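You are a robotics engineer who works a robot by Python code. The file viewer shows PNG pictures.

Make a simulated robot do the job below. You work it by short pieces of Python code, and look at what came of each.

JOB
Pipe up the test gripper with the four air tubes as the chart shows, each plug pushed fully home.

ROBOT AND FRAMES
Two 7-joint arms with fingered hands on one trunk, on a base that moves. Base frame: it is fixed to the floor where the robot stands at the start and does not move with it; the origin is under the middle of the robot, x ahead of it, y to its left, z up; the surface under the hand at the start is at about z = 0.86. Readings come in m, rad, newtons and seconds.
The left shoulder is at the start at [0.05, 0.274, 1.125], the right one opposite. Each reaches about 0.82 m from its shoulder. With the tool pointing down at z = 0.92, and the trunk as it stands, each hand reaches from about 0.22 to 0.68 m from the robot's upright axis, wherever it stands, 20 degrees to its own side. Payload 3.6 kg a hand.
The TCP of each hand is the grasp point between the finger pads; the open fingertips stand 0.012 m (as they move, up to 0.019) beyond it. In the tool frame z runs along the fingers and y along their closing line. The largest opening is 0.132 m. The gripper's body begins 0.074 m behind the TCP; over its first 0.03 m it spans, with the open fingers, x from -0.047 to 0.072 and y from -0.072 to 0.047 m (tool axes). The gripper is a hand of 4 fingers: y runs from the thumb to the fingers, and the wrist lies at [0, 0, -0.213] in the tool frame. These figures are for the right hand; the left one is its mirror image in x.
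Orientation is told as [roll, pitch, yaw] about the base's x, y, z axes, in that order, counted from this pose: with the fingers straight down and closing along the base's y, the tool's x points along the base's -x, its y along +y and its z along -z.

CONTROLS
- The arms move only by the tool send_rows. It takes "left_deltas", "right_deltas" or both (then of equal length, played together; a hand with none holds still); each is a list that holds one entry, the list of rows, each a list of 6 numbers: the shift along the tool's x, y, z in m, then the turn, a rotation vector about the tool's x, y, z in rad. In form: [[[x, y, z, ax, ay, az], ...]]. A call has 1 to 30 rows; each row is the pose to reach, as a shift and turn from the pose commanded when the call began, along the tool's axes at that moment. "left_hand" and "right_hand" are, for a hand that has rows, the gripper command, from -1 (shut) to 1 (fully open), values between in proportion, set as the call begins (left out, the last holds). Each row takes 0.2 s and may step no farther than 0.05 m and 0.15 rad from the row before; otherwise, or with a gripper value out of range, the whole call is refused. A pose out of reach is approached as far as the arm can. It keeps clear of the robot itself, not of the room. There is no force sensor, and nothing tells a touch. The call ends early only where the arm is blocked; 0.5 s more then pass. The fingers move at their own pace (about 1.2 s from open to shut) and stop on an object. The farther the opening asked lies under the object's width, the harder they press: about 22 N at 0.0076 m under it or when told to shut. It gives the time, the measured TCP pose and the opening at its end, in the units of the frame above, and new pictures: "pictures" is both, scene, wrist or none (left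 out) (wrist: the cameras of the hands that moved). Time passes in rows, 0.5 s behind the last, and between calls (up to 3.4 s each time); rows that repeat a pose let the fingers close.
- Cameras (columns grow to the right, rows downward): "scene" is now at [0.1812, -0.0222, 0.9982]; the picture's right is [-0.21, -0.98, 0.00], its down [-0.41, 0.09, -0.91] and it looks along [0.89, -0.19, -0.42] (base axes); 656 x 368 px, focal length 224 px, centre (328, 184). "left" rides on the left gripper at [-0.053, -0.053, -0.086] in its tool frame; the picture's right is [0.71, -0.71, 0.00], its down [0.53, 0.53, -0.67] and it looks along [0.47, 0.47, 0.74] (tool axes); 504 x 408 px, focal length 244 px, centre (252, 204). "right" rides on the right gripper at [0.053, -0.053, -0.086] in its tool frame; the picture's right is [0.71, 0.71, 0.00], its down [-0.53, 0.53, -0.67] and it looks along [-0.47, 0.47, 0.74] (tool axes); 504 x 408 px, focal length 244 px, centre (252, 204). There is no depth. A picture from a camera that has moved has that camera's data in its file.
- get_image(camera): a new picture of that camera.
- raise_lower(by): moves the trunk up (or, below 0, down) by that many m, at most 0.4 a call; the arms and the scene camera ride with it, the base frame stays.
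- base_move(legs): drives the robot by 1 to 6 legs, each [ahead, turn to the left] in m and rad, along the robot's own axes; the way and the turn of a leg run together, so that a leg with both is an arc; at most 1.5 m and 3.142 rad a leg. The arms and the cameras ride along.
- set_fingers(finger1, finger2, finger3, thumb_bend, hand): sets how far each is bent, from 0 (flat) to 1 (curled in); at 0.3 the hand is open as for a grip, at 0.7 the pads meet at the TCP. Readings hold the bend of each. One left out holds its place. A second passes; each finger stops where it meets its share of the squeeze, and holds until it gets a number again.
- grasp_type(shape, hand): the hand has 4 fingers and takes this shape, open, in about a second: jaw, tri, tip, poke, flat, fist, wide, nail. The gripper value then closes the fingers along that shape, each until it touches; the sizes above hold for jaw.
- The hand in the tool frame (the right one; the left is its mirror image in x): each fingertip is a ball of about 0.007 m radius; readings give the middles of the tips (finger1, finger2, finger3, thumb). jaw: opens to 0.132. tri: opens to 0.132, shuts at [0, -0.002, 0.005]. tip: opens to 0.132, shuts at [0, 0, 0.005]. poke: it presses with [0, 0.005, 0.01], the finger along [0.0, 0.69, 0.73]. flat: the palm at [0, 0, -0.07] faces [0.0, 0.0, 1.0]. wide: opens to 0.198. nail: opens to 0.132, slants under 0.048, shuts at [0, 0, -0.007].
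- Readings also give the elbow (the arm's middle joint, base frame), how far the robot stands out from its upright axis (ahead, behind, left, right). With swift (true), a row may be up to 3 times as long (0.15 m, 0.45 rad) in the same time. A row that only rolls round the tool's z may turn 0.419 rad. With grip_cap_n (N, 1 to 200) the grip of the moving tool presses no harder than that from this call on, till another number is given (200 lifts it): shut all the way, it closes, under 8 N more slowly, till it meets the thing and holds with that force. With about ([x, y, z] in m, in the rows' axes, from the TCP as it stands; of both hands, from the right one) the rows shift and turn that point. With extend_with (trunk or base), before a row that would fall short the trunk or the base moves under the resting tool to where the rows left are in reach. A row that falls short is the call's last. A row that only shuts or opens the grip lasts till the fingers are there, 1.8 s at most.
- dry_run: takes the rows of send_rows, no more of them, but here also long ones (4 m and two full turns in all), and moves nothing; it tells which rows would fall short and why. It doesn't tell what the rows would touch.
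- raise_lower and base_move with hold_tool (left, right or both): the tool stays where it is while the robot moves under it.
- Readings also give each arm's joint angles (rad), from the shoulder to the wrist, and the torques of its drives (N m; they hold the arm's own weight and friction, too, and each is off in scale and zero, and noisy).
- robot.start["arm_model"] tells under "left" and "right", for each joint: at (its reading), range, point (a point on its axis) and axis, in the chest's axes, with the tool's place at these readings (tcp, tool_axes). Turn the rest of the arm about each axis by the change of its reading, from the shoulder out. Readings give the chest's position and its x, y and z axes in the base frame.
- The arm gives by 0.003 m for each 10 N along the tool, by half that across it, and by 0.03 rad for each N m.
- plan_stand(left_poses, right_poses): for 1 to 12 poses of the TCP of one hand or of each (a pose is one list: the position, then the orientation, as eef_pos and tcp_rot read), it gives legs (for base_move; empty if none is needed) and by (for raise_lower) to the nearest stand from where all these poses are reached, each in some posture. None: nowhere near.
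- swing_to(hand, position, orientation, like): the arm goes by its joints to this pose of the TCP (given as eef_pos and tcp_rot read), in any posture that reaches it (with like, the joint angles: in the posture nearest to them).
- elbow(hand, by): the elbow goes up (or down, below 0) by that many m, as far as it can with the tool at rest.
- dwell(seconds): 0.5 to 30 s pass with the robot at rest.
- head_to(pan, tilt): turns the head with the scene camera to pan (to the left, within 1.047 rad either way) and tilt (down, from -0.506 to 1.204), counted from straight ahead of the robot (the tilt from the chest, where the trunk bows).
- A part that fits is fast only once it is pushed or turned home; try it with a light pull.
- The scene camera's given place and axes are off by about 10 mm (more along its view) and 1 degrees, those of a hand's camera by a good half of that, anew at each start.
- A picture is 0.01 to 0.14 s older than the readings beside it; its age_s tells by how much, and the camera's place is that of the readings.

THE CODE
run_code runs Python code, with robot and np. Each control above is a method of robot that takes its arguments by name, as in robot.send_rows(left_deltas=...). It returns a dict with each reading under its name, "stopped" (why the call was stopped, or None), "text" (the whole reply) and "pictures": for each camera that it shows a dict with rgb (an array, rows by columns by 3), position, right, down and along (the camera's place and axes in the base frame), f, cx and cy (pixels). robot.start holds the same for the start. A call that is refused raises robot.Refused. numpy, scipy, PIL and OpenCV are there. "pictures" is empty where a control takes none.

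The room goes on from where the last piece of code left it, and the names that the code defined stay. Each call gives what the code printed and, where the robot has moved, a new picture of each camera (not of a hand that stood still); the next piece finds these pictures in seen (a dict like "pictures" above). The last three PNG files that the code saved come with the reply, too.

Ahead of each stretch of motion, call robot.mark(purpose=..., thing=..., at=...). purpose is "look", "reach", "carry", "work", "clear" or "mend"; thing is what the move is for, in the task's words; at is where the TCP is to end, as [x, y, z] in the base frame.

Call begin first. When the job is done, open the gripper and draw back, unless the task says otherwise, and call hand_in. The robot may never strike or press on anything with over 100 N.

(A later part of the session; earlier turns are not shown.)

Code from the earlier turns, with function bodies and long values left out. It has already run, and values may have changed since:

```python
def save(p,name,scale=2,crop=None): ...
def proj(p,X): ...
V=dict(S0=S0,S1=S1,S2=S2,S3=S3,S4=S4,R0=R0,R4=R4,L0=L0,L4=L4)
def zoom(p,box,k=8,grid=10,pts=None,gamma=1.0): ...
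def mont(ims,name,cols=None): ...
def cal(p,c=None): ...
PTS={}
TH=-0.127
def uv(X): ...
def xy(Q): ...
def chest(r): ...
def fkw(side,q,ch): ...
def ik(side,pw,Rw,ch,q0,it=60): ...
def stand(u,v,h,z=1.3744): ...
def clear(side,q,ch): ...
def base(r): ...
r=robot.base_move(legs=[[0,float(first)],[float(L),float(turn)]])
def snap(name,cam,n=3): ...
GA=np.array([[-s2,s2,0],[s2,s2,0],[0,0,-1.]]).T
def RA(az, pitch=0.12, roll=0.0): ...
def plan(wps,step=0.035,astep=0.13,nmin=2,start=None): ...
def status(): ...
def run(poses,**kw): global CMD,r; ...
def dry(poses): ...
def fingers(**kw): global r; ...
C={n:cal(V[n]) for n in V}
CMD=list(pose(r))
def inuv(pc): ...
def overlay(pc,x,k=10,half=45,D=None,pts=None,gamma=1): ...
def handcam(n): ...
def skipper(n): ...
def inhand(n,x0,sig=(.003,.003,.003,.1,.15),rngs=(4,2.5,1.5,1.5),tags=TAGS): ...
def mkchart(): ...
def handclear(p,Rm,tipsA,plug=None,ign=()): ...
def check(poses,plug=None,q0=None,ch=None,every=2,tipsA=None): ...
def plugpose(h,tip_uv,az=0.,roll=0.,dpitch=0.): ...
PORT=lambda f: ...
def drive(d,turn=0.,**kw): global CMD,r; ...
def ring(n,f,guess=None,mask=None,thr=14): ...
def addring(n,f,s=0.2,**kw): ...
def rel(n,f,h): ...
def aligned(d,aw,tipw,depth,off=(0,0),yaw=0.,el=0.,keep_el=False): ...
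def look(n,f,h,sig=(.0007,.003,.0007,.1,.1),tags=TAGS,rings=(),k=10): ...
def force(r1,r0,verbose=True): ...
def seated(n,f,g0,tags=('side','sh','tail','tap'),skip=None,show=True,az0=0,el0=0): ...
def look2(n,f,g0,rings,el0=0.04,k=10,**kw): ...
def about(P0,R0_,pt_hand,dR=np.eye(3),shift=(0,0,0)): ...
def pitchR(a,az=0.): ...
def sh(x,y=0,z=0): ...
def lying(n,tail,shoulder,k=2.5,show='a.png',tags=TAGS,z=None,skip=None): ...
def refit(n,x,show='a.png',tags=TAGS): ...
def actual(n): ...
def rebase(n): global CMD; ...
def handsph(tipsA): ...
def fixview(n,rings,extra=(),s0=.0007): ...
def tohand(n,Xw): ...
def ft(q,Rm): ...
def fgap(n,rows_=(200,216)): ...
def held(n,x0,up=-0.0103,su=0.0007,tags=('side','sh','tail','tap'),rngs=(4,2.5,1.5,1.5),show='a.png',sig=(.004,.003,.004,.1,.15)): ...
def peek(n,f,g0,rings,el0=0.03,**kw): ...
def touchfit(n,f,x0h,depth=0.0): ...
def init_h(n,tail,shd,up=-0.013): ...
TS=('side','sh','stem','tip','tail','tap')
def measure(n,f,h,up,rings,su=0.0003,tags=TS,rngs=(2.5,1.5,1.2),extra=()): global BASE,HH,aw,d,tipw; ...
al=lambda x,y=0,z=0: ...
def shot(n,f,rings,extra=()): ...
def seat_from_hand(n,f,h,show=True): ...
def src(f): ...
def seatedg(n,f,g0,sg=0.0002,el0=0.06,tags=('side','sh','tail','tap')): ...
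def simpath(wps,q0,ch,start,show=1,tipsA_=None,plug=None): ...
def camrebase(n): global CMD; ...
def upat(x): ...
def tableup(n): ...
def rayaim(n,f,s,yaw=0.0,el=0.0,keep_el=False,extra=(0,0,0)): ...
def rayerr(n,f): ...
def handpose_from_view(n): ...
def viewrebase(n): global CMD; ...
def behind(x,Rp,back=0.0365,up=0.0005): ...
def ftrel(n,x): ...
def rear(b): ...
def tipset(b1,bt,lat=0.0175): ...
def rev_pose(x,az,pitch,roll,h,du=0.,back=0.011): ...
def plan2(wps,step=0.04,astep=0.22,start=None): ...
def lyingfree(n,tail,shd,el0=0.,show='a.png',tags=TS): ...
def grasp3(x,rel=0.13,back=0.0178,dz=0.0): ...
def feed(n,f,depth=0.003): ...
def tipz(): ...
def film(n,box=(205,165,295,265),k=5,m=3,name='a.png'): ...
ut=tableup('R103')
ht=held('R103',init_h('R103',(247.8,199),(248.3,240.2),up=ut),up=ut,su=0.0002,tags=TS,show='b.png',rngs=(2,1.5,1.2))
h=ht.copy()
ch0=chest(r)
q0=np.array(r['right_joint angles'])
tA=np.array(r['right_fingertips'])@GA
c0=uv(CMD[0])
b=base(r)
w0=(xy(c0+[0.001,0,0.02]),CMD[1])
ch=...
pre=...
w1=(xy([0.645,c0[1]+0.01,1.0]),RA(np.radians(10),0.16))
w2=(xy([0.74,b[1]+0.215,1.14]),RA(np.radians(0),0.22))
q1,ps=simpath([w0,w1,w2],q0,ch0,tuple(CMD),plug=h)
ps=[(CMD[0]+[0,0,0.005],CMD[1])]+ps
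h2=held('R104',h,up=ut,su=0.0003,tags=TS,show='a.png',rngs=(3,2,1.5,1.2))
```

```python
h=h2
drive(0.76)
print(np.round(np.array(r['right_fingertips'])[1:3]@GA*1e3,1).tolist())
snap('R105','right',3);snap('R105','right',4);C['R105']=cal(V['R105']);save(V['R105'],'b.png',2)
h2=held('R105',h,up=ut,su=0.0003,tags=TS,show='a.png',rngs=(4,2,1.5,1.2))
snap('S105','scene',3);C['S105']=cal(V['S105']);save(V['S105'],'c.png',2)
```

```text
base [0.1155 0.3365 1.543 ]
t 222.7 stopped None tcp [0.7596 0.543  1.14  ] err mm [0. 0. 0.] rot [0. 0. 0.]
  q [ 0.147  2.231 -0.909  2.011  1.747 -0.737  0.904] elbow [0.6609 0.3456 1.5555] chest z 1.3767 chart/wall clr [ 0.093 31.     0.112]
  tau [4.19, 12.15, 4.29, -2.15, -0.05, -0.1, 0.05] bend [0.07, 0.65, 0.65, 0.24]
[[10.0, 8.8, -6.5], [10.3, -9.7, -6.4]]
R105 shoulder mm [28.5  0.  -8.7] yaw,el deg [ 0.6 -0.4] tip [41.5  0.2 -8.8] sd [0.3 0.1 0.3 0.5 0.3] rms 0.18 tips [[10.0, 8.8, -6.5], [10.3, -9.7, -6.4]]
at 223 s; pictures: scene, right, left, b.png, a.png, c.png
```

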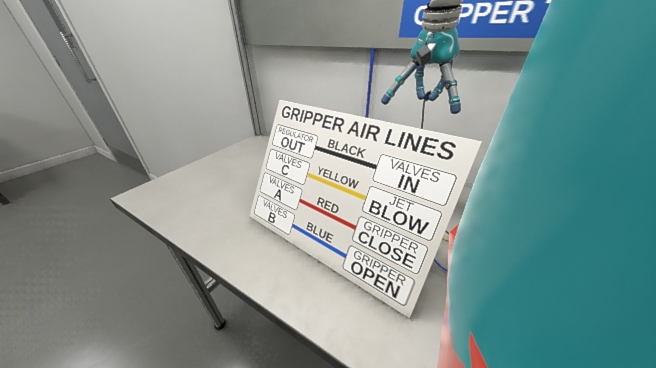

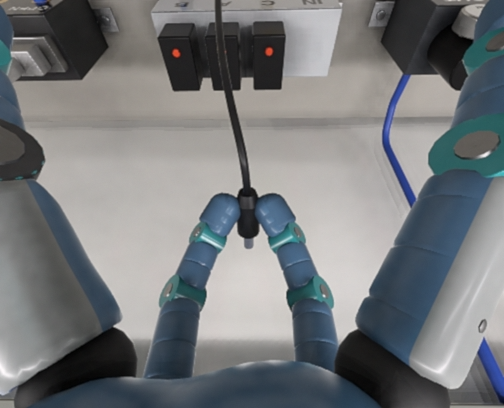

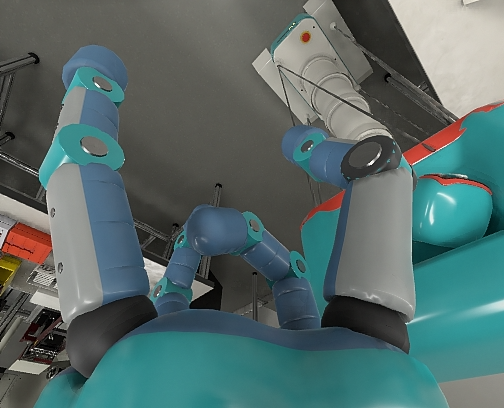

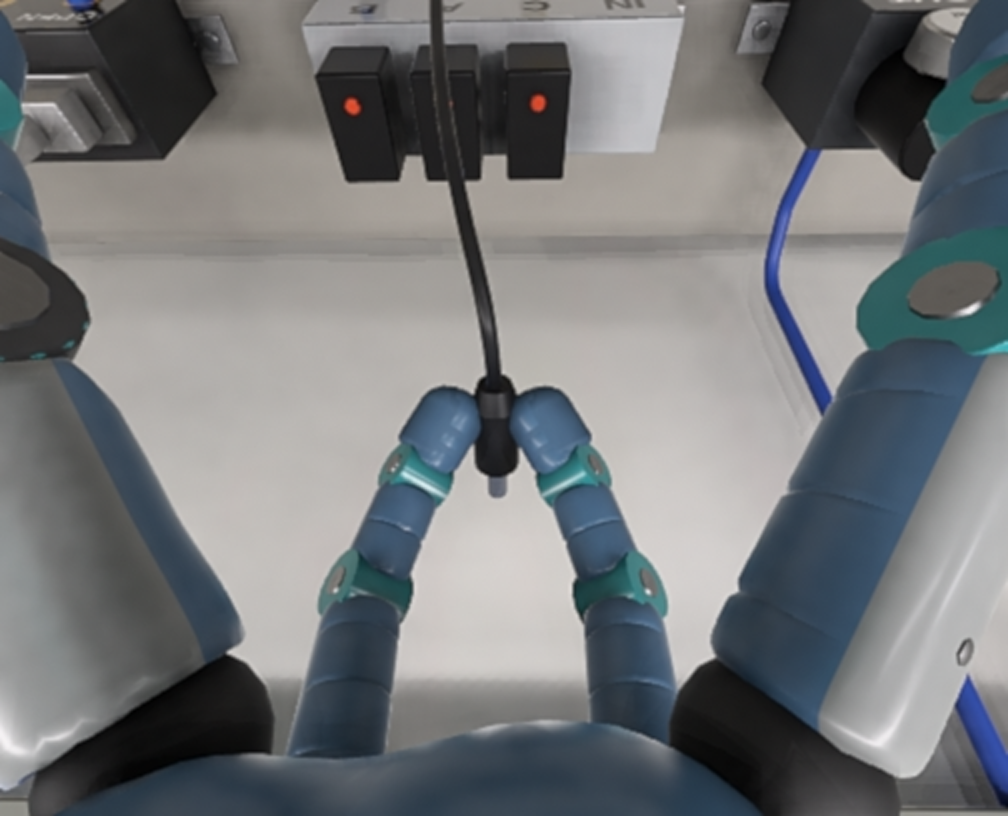

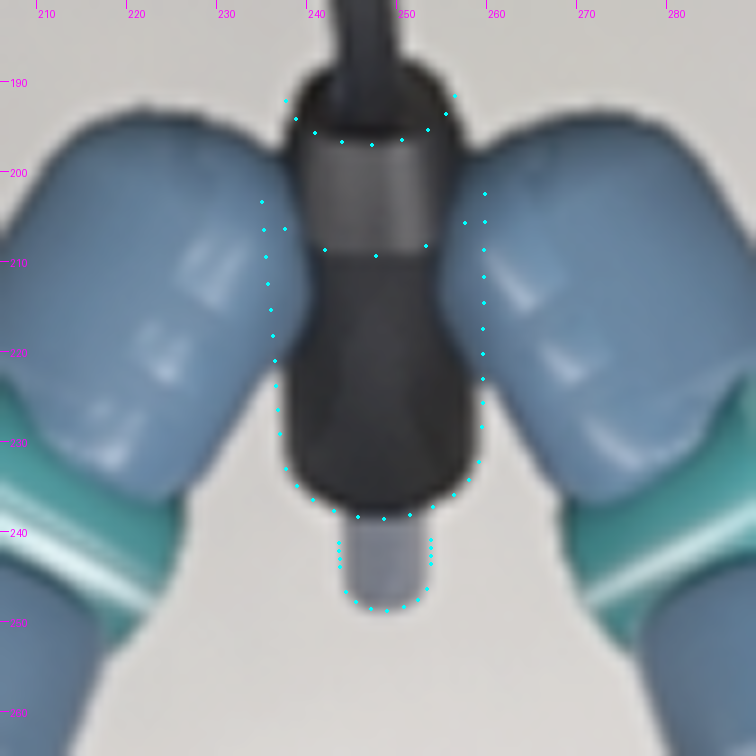

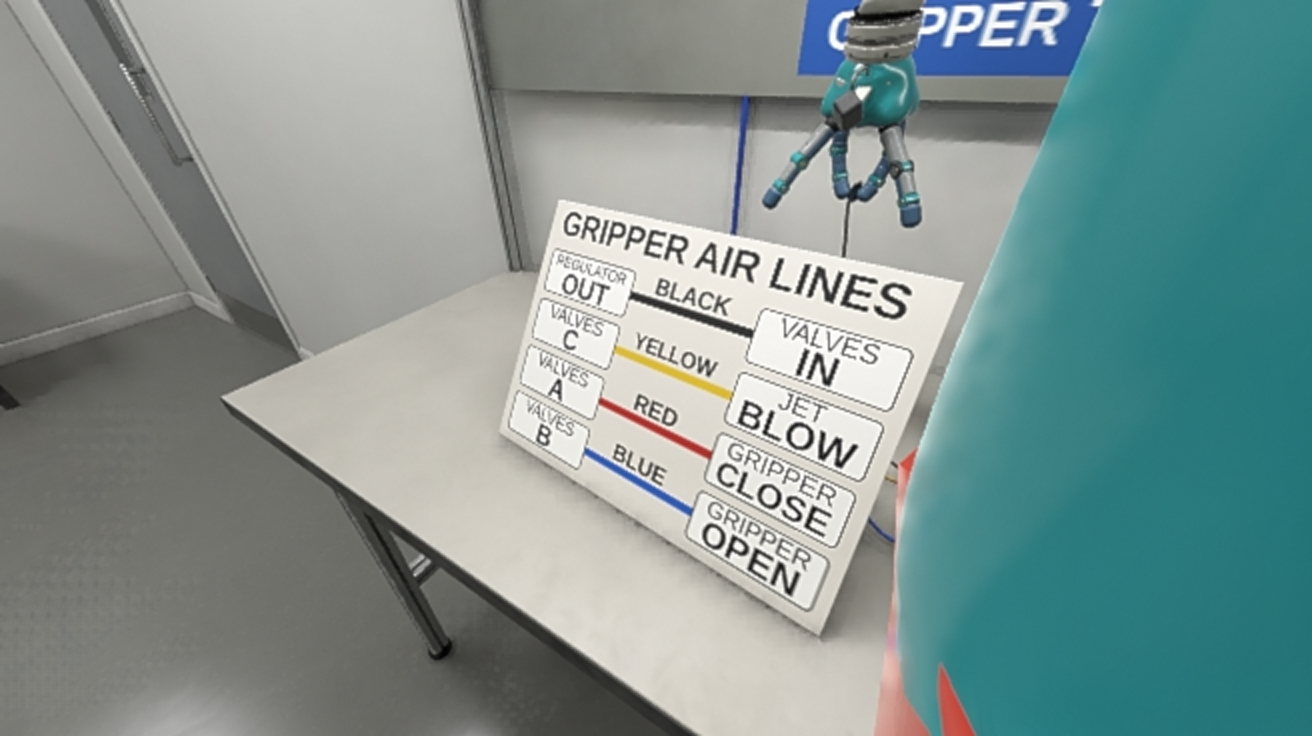

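```python
UP=-0.0104
h=held('R105',init_h('R105',(247.3,197),(248.5,238.5),up=UP),up=UP,su=0.0003,tags=TS,show=None,rngs=(2,1.5,1.2))
ch0=chest(r);q0=np.array(r['right_joint angles']);tA=np.array(r['right_fingertips'])@GA
pre=plugpose(h,PORT('IN')+[-0.011,0,0.008],0,-0.03)
w1=(xy([0.725,0.58,1.055]),RA(0,0.08,0))
w2=(xy([0.695,0.602,0.975]),pre[1])
q2,ps=simpath([w1,w2,pre],q0,ch0,tuple(CMD),plug=h);check(ps,plug=h,every=1);dry(ps)
```

```text
R105 shoulder mm [ 30.3  -0.  -10.2] yaw,el deg [0.6 0.6] tip [ 43.3   0.1 -10.1] sd [0.3 0.1 0.3 0.5 0.3] rms 0.16 tips [[10.0, 8.8, -6.5], [10.3, -9.7, -6.4]]
ok True n 8 q [ 0.18  1.44 -0.86  1.6   1.4  -0.92  0.97] elbow [0.7  0.38 1.32] arm 14 lim 0.41 (10.2, 'valves', 'plug')
0  [ 0.13  2.16 -0.88  1.98  1.72 -0.76  0.92] [0.67 0.35 1.53] arm 77(31) [(77.3, 'chart', 'f0'), (112.9, 'rail', 'palm')]
1  [ 0.12  2.04 -0.83  1.94  1.67 -0.8   0.95] [0.69 0.35 1.5 ] arm 53(31) [(57.8, 'chart', 'cam'), (100.5, 'sol', 'plug')]
2  [ 0.12  1.92 -0.81  1.89  1.63 -0.84  0.95] [0.7  0.36 1.47] arm 31(31) [(35.4, 'chart', 'cam'), (70.9, 'sol', 'plug')]
3  [ 0.13  1.79 -0.8   1.83  1.58 -0.9   0.97] [0.71 0.36 1.43] arm 14(31) [(17.9, 'chart', 'cam'), (43.7, 'sol', 'plug')]
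4  [ 0.16  1.67 -0.8   1.76  1.53 -0.94  0.98] [0.71 0.37 1.39] arm 14(31) [(16.8, 'chart', 'cam'), (27.0, 'sol', 'plug')]
5  [ 0.18  1.57 -0.82  1.69  1.5  -0.95  0.96] [0.71 0.38 1.36] arm 23(31) [(15.1, 'valves', 'plug'), (25.6, 'chart', 'cam')]
6  [ 0.18  1.48 -0.85  1.64  1.43 -0.93  0.97] [0.71 0.38 1.33] arm 35(31) [(10.2, 'valves', 'plug'), (25.8, 'chart', 'f3')]
7  [ 0.18  1.44 -0.86  1.6   1.4  -0.92  0.97] [0.7  0.38 1.32] arm 41(31) [(11.8, 'valves', 'plug'), (22.1, 'chart', 'f3')]
every row is in reach
right fingertips at the last pose, as now bent (base frame): [[0.701, 0.585, 0.931], [0.769, 0.517, 0.916], [0.766, 0.497, 0.917], [0.682, 0.452, 0.935]]
at 223 s; pictures: scene
```

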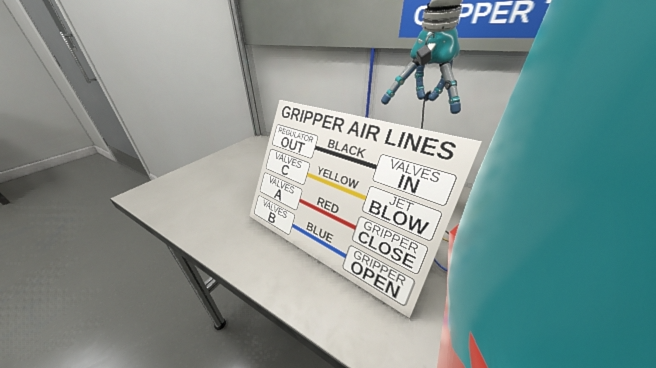

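```python
w1=(xy([0.737,0.582,1.055]),RA(0,0.03,0))
w2=(xy([0.706,0.603,0.99]),RA(-0.01,-0.02,-0.02))
w3=(xy([0.689,0.602,0.955]),pre[1])
q2,ps=simpath([w1,w2,w3,pre],q0,ch0,tuple(CMD),plug=h)
ps=plan([w1,w2,w3,pre],step=0.028);check(ps,plug=h,every=1)
run(ps);FREE=r
print(np.round(np.array(r['right_fingertips'])[1:3]@GA*1e3,1).tolist())
snap('R106','right',2);snap('R106','right',4);C['R106']=cal(V['R106']);save(V['R106'],'b.png',2)
c=proj(C['R106'],PTS['IN']);zoom(V['R106'],(c[0]-130,c[1]-62,c[0]+50,c[1]+42),7,pts=proj(C['R106'],[PTS['IN'],PTS['A'],PTS['C']]),gamma=.7).save('a.png')
```

```text
ok True n 8 q [ 0.2   1.45 -0.9   1.61  1.41 -0.9   0.97] elbow [0.7  0.39 1.32] arm 24 lim 0.42 (11.5, 'valves', 'plug')
0  [ 0.14  2.16 -0.89  1.97  1.75 -0.76  0.89] [0.67 0.35 1.54] arm 83(31) [(81.9, 'chart', 'f0'), (107.9, 'rail', 'palm')]
1  [ 0.14  2.06 -0.86  1.91  1.75 -0.79  0.86] [0.68 0.35 1.51] arm 68(31) [(72.5, 'chart', 'cam'), (108.4, 'sol', 'plug')]
2  [ 0.14  1.96 -0.85  1.85  1.74 -0.82  0.84] [0.69 0.36 1.48] arm 54(31) [(58.2, 'chart', 'cam'), (84.0, 'sol', 'plug')]
3  [ 0.15  1.87 -0.84  1.78  1.74 -0.85  0.81] [0.7  0.36 1.45] arm 42(31) [(46.0, 'chart', 'cam'), (60.1, 'sol', 'plug')]
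4  [ 0.17  1.77 -0.83  1.75  1.68 -0.9   0.85] [0.71 0.37 1.42] arm 29(31) [(32.5, 'chart', 'cam'), (39.7, 'sol', 'plug')]
5  [ 0.19  1.68 -0.83  1.71  1.62 -0.93  0.88] [0.71 0.37 1.4 ] arm 23(31) [(25.7, 'chart', 'cam'), (28.6, 'sol', 'plug')]
6  [ 0.2   1.61 -0.85  1.69  1.56 -0.93  0.91] [0.71 0.38 1.37] arm 25(31) [(26.2, 'valves', 'plug'), (27.1, 'sol', 'plug')]
7  [ 0.21  1.55 -0.88  1.68  1.48 -0.93  0.98] [0.71 0.38 1.36] arm 25(31) [(10.0, 'valves', 'plug'), (27.4, 'chart', 'cam')]
8  [ 0.21  1.48 -0.9   1.63  1.43 -0.91  0.98] [0.7  0.39 1.33] arm 35(31) [(11.6, 'valves', 'plug'), (24.7, 'chart', 'f3')]
9  [ 0.21  1.45 -0.91  1.61  1.42 -0.9   0.98] [0.7  0.39 1.32] arm 41(31) [(11.8, 'valves', 'plug'), (22.1, 'chart', 'f3')]
t 225.7 stopped None tcp [0.687  0.6003 0.9233] err mm [-0.3  0.2  0.3] rot [-0.0017  0.0001  0.0011]
  q [ 0.208  1.452 -0.908  1.613  1.412 -0.906  0.983] elbow [0.7056 0.3856 1.3261] chest z 1.377 chart/wall clr [ 0.039 31.     0.127]
  tau [6.53, 13.04, 5.22, -0.12, 0.14, -0.1, 0.01] bend [0.07, 0.65, 0.65, 0.24]
[[10.0, 8.8, -6.5], [10.3, -9.7, -6.4]]
at 226 s; pictures: scene, right, b.png, a.png
```

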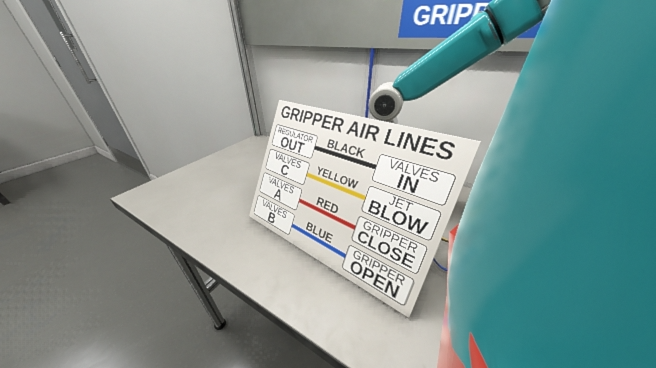

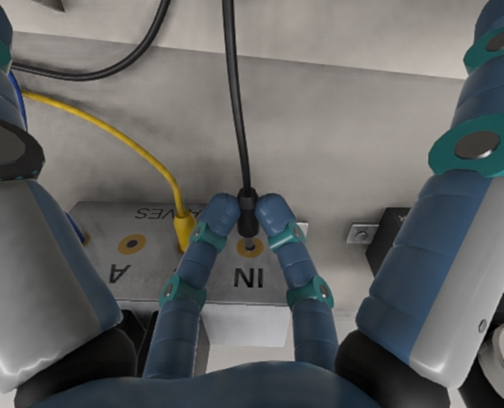

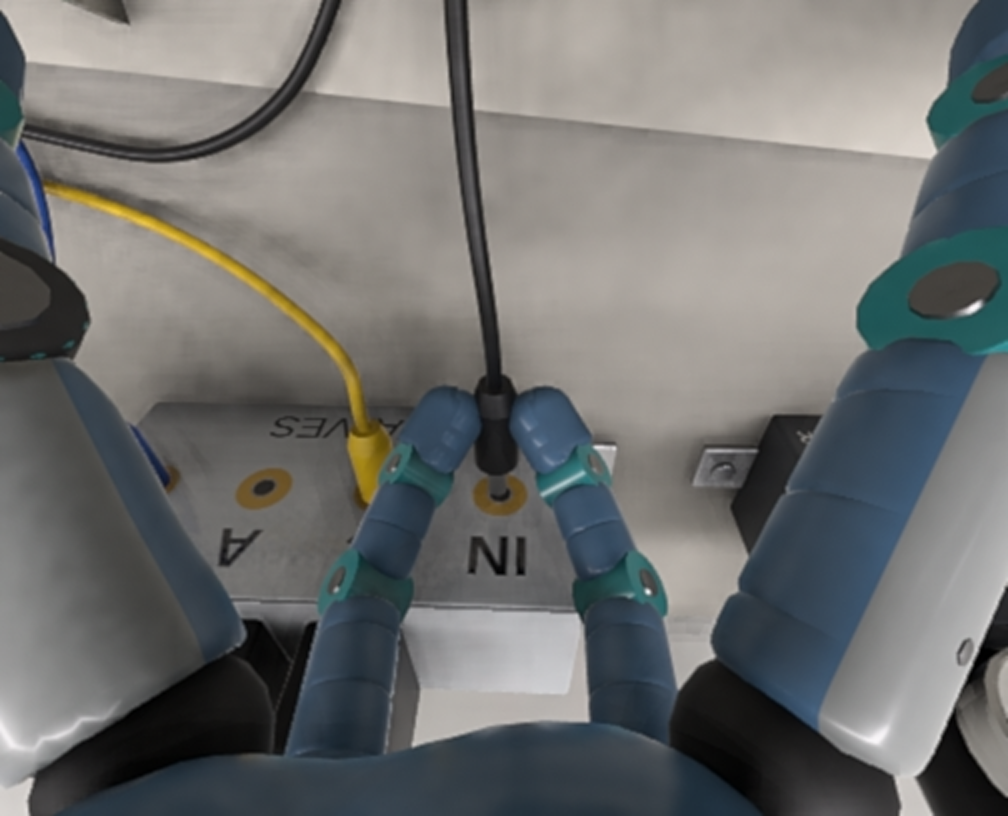

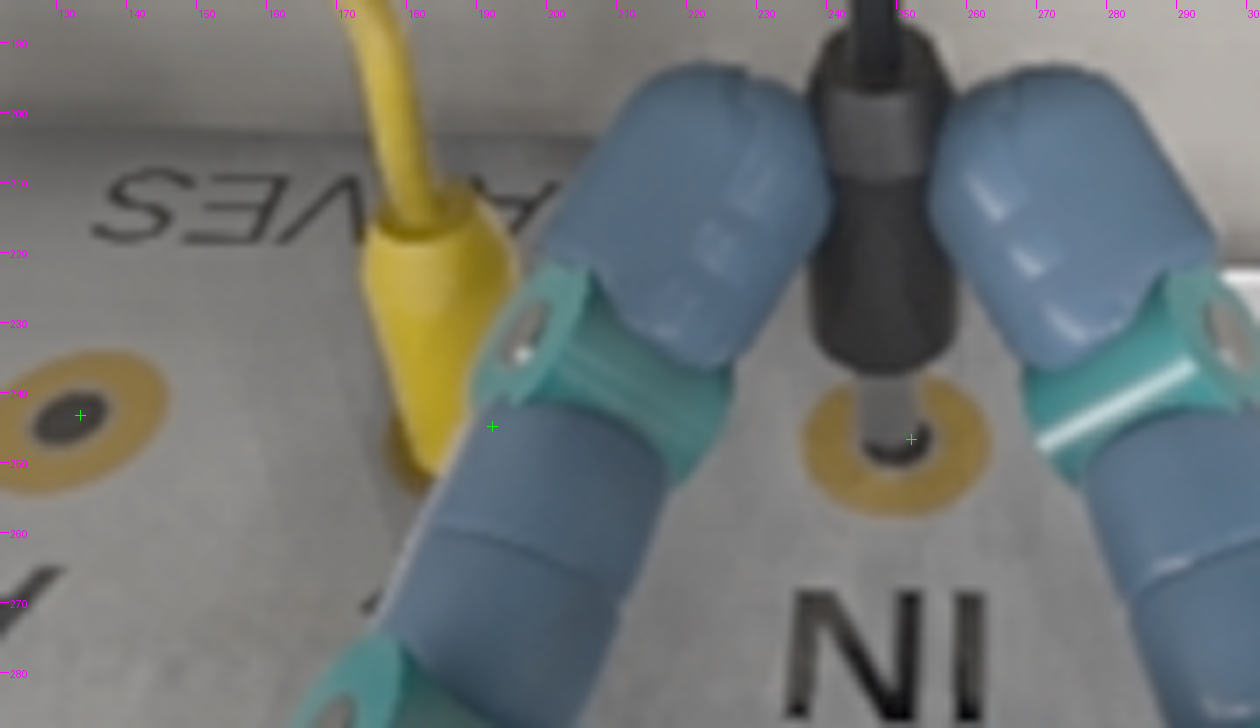

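```python
RGI=[('IN',lambda a:a<225 or a>315),('A',None)]
h=measure('R106','IN',init_h('R106',(247,196.7),(248.3,237.5),up=UP),UP,RGI);rayerr('R106','IN')
```

```text
R106 IN px [250.01 246.91] R 8.88 mad 0.03 n 53 off mm [-0.   -1.44  0.16]
R106 A px [132.17 243.97] R 8.88 mad 0.04 n 72 off mm [ 0.   -0.72  0.5 ]
view shift [ 1.35 -0.33 -0.91  0.09  0.41  0.77]
R106 shoulder mm [ 30.3  -0.1 -10.8] yaw,el deg [ 0.1 -1.1] tip [ 43.3  -0.1 -11.1] sd [0.3 0.1 0.3 0.6 0.4] rms 0.21 tips [[10.0, 8.8, -6.5], [10.3, -9.7, -6.4]]
tip-port mm [-12.2   -0.33   7.42] plug yaw,el deg [-0.5 -1.6]
ray [ 1.   -0.06 -0.82] miss at face (v,z) mm [-1.02 -2.53]
at 226 s; pictures: a.png
```

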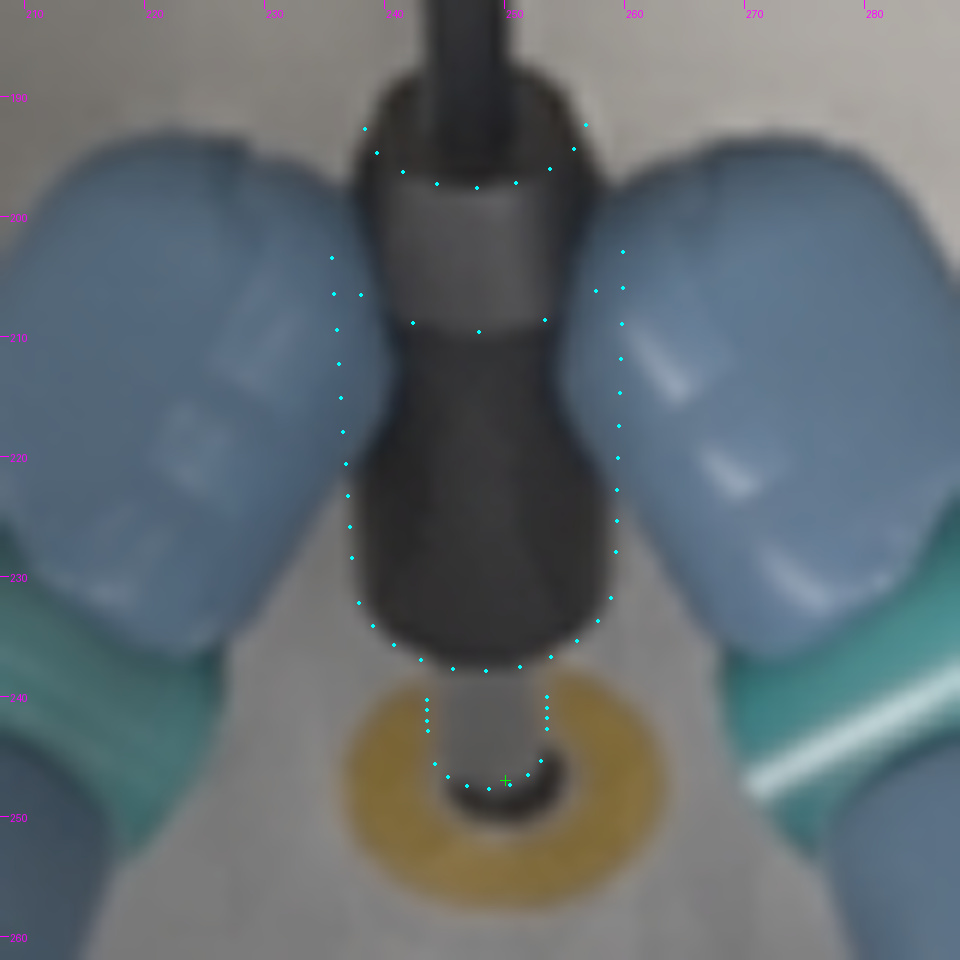

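```python
tg=rayaim('R106','IN',0.0035)
print(np.round(uv(tg[0]-CMD[0])*1e3,1),handclear(*tg,tA,h))
robot.mark(purpose='work',thing='black plug into VALVES IN',at=tg[0].tolist())
run(plan([tg],step=0.005));force(r,FREE)
hp=h.copy()
h=measure('R107','IN',h,UP,RGI,tags=('side','sh','tail','tap'));rayerr('R107','IN')
HH=hp;d,aw,tipw=rel('R107','IN',hp);rayerr('R107','IN')
```

```text
[ 8.4  0.1 -5.8] [(3.1, 'valves', 'plug'), (25.8, 'chart', 'f3'), (26.7, 'sol', 'k2')]
t 226.8 stopped None tcp [0.6954 0.6004 0.9177] err mm [-0.3  0.2  0.5] rot [ 0.0032  0.0063 -0.0045]
  q [ 0.209  1.44  -0.915  1.59   1.382 -0.899  0.984] elbow [0.7025 0.3907 1.3213] chest z 1.377 chart/wall clr [ 0.048 31.     0.126]
  tau [5.73, 13.71, 5.33, 0.08, 0.13, -0.02, 0.04] bend [0.07, 0.65, 0.65, 0.24]
force by the hand (u,v,z) N [ 0.   0.2 -0.2] resid [-0.89  0.72  0.05  0.2   0.    0.03  0.04]
R107 IN px [247.95 243.54] R 8.89 mad 0.04 n 53 off mm [ 0.   -0.19  1.23]
R107 A px [123.31 240.43] R 8.84 mad 0.03 n 72 off mm [0.   0.79 1.55]
view shift [ 0.24 -1.09 -0.63  0.34  0.07  0.89]
R107 shoulder mm [ 30.2  -0.1 -10.9] yaw,el deg [ 0.2 -1.5] tip [ 43.2  -0.  -11.3] sd [0.3 0.2 0.3 1.1 0.5] rms 0.08 tips [[10.0, 8.8, -6.5], [10.3, -9.7, -6.4]]
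tip-port mm [-4.21  0.66  3.13] plug yaw,el deg [-0.  -0.6]
ray [ 1.   -0.06 -0.79] miss at face (v,z) mm [ 0.42 -0.21]
tip-port mm [-4.15  0.63  3.34] plug yaw,el deg [-0.1 -0.1]
ray [ 1.   -0.06 -0.79] miss at face (v,z) mm [0.39 0.04]
at 227 s; pictures: scene, right, a.png
```

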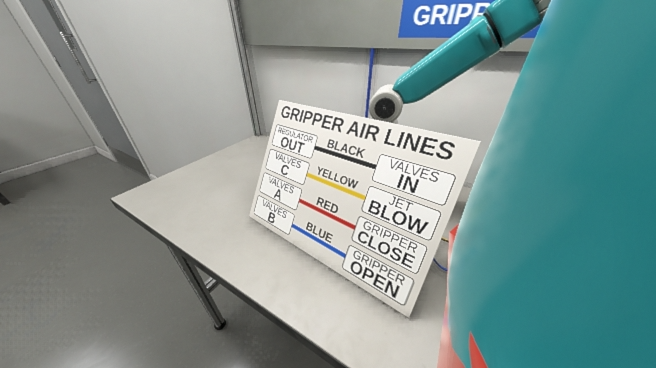

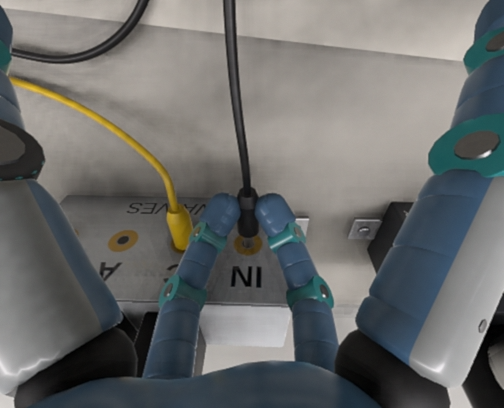

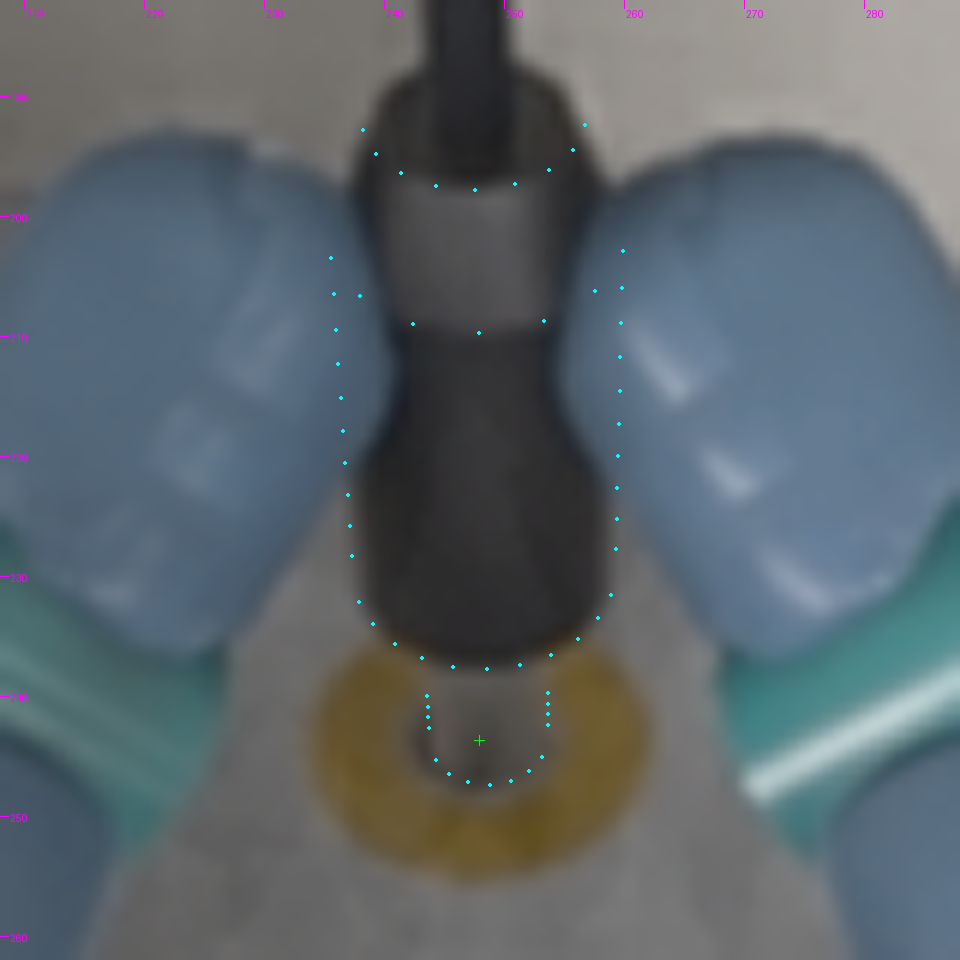

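```python
FREE=r
run(feed('R107','IN',0.0032));force(r,FREE)
print(np.round(np.array(r['right_fingertips'])[1:3]@GA*1e3,1).tolist())
h=measure('R108','IN',hp,UP,RGI,tags=('side','sh','tail','tap'))
```

```text
t 228.1 stopped None tcp [0.6986 0.5997 0.9149] err mm [-4.5  0.1  0.7] rot [-0.0017  0.0042 -0.0015]
  q [ 0.211  1.428 -0.915  1.56   1.396 -0.899  0.953] elbow [0.7067 0.3867 1.3202] chest z 1.3774 chart/wall clr [ 0.054 31.     0.125]
  tau [6.38, 16.85, 5.4, -3.57, -1.46, -0.31, 0.07] bend [0.07, 0.65, 0.65, 0.24]
force by the hand (u,v,z) N [ 8.9  0.3 -0.4] resid [ 1.12 -1.29 -0.02  0.16 -0.05 -0.04  0.04]
[[10.0, 8.8, -6.5], [10.3, -9.7, -6.4]]
R108 IN px [247.95 243.59] R 8.93 mad 0.05 n 53 off mm [-0.    1.25  0.71]
R108 A px [118.88 239.98] R 8.84 mad 0.03 n 72 off mm [0.   2.3  0.95]
view shift [-1.12 -0.77 -1.06  0.21 -0.44  0.77]
R108 shoulder mm [ 30.1  -0.5 -10.3] yaw,el deg [-0.4  0.2] tip [ 43.1  -0.6 -10.3] sd [0.6 0.2 0.7 3.7 1.9] rms 0.09 tips [[10.0, 8.8, -6.5], [10.3, -9.7, -6.4]]
tip-port mm [ 0.09 -0.07  0.6 ] plug yaw,el deg [-0.6  1. ]
at 228 s; pictures: scene, right, a.png
```

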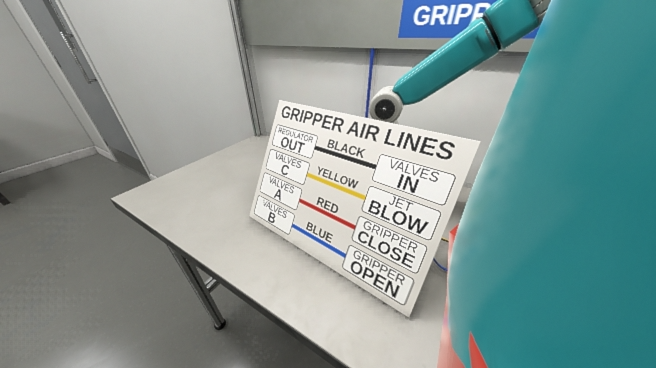

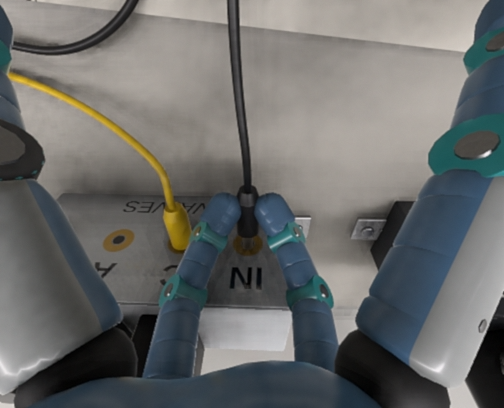

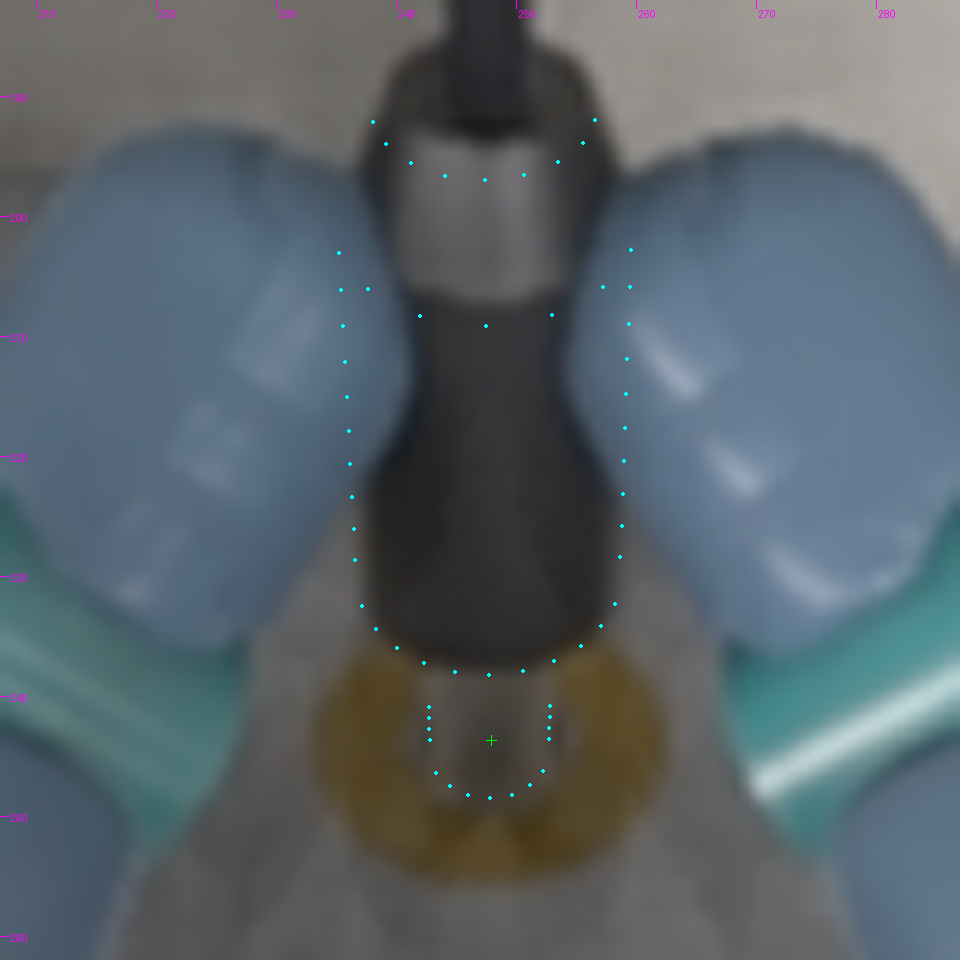

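```python
import inspect
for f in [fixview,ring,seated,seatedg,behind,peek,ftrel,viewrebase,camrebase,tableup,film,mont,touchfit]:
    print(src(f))
print([k for k in V if k.startswith('R10')])
print('hp',hp,'UP',UP,'RGI',RGI)
x0=init_h('R108',(247.7,193.7),(247.7,238),up=UP);print(x0)
hh=held('R108',x0,up=UP,su=0.001,rngs=(2,1.5,1.2),tags=TS,show=None)
rel('R108','IN',hh)
I1=overlay(handcam('R108'),hh,10,45,pts=proj(C['R108'],[PTS['IN']]),gamma=.6)
I1.save('a.png')
zoom(V['R108'],(200,175,300,275),9,gamma=.55).save('b.png')
zoom(V['R107'],(200,175,300,275),9,gamma=.55).save('c.png')
```

```text
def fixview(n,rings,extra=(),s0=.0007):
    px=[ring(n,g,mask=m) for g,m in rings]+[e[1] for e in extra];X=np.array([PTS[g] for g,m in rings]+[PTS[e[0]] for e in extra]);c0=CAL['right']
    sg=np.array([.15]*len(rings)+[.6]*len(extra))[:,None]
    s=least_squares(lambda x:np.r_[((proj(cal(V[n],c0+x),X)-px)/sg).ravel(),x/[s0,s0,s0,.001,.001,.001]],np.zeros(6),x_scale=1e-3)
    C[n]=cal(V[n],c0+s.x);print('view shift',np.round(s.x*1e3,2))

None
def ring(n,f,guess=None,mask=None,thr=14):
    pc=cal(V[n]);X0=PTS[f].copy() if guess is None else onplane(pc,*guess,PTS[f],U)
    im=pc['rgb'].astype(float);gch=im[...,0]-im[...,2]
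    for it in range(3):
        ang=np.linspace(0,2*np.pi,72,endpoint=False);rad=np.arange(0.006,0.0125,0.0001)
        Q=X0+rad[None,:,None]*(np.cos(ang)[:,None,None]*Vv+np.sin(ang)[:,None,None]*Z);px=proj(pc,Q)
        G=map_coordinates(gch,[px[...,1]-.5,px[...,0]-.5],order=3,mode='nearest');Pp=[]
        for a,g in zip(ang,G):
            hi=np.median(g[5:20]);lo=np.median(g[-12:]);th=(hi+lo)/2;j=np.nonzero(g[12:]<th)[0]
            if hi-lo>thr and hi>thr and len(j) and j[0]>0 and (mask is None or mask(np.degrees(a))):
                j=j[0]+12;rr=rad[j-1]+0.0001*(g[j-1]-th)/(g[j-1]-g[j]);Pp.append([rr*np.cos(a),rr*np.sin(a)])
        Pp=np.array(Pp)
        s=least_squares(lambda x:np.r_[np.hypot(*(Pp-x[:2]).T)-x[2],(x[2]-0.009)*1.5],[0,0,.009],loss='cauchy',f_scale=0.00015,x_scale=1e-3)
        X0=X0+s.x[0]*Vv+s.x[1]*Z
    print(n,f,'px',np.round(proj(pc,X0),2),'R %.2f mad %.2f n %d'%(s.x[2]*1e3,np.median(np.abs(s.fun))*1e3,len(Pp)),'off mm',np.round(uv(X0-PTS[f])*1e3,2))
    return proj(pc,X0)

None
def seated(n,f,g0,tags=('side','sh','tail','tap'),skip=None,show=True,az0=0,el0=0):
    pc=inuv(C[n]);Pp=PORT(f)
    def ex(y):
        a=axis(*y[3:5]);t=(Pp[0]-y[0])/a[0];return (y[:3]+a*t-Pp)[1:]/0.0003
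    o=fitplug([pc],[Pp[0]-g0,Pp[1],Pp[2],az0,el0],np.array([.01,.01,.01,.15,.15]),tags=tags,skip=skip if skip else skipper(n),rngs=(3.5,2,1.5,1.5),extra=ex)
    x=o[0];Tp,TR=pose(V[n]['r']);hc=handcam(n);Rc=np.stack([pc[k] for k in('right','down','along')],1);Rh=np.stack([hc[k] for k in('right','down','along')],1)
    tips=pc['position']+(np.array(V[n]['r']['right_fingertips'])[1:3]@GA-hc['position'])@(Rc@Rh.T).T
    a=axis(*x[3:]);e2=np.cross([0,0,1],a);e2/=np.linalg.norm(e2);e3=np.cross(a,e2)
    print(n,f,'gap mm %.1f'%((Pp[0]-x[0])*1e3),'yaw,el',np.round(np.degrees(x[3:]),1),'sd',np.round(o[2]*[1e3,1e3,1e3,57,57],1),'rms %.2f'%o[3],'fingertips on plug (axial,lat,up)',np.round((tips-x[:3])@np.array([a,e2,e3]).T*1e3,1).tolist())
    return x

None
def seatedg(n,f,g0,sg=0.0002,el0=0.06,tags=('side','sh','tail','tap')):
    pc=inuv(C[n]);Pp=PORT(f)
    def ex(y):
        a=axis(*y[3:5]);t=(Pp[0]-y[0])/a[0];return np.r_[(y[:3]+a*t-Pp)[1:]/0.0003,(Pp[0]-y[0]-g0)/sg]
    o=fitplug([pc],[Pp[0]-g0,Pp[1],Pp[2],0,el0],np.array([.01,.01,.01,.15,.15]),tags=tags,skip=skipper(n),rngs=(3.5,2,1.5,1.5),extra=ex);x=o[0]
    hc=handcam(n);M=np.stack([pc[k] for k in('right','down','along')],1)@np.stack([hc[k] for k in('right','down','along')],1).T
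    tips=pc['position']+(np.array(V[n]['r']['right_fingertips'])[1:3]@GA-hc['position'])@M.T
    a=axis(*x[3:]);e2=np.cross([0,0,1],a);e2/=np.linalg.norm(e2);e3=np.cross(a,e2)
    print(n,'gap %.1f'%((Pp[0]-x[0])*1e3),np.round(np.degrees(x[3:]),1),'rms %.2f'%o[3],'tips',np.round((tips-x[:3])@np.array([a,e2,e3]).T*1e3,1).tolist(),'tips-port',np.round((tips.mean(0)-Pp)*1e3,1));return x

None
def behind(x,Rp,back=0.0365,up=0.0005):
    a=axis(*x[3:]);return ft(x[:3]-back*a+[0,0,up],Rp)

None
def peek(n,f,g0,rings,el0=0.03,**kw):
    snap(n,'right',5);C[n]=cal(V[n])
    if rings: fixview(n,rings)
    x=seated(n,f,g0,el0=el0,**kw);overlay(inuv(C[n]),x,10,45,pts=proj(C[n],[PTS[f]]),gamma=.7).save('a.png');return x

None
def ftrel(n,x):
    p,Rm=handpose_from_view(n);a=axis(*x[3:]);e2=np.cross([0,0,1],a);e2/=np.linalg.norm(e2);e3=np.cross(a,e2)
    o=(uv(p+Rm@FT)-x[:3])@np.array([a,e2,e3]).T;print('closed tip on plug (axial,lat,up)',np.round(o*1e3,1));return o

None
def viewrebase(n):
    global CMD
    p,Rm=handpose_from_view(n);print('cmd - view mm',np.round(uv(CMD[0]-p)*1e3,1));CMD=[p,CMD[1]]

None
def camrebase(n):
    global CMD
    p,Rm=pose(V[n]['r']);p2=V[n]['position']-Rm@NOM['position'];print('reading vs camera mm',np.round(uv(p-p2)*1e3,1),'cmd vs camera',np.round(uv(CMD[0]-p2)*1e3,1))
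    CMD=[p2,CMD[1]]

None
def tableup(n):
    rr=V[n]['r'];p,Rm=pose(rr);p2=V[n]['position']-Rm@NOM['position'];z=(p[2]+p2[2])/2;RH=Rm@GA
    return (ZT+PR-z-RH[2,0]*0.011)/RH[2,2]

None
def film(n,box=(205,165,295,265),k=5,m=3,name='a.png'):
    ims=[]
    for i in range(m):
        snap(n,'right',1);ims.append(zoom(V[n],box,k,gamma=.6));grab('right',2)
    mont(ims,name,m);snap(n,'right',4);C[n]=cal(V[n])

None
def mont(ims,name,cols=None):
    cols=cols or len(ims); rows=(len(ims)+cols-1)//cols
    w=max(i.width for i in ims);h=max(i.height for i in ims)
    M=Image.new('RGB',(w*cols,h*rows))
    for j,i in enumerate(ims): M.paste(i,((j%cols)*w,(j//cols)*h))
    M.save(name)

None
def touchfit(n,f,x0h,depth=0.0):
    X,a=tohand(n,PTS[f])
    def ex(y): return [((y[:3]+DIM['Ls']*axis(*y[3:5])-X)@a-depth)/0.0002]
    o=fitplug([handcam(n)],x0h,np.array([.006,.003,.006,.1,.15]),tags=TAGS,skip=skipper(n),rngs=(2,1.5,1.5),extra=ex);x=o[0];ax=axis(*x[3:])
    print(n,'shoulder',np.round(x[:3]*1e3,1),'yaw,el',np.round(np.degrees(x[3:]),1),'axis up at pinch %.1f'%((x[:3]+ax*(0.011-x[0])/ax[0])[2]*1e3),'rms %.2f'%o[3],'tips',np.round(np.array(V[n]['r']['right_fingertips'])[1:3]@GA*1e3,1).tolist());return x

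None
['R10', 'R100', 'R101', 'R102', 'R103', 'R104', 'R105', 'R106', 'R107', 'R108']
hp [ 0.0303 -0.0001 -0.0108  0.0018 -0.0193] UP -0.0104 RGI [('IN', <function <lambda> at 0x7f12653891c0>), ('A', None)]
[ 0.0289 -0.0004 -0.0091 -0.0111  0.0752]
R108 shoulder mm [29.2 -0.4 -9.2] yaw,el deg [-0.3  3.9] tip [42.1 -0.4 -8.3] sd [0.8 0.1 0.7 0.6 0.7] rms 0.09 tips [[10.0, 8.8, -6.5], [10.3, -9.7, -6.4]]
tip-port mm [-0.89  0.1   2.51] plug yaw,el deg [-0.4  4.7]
at 228 s; pictures: a.png, b.png, c.png
```

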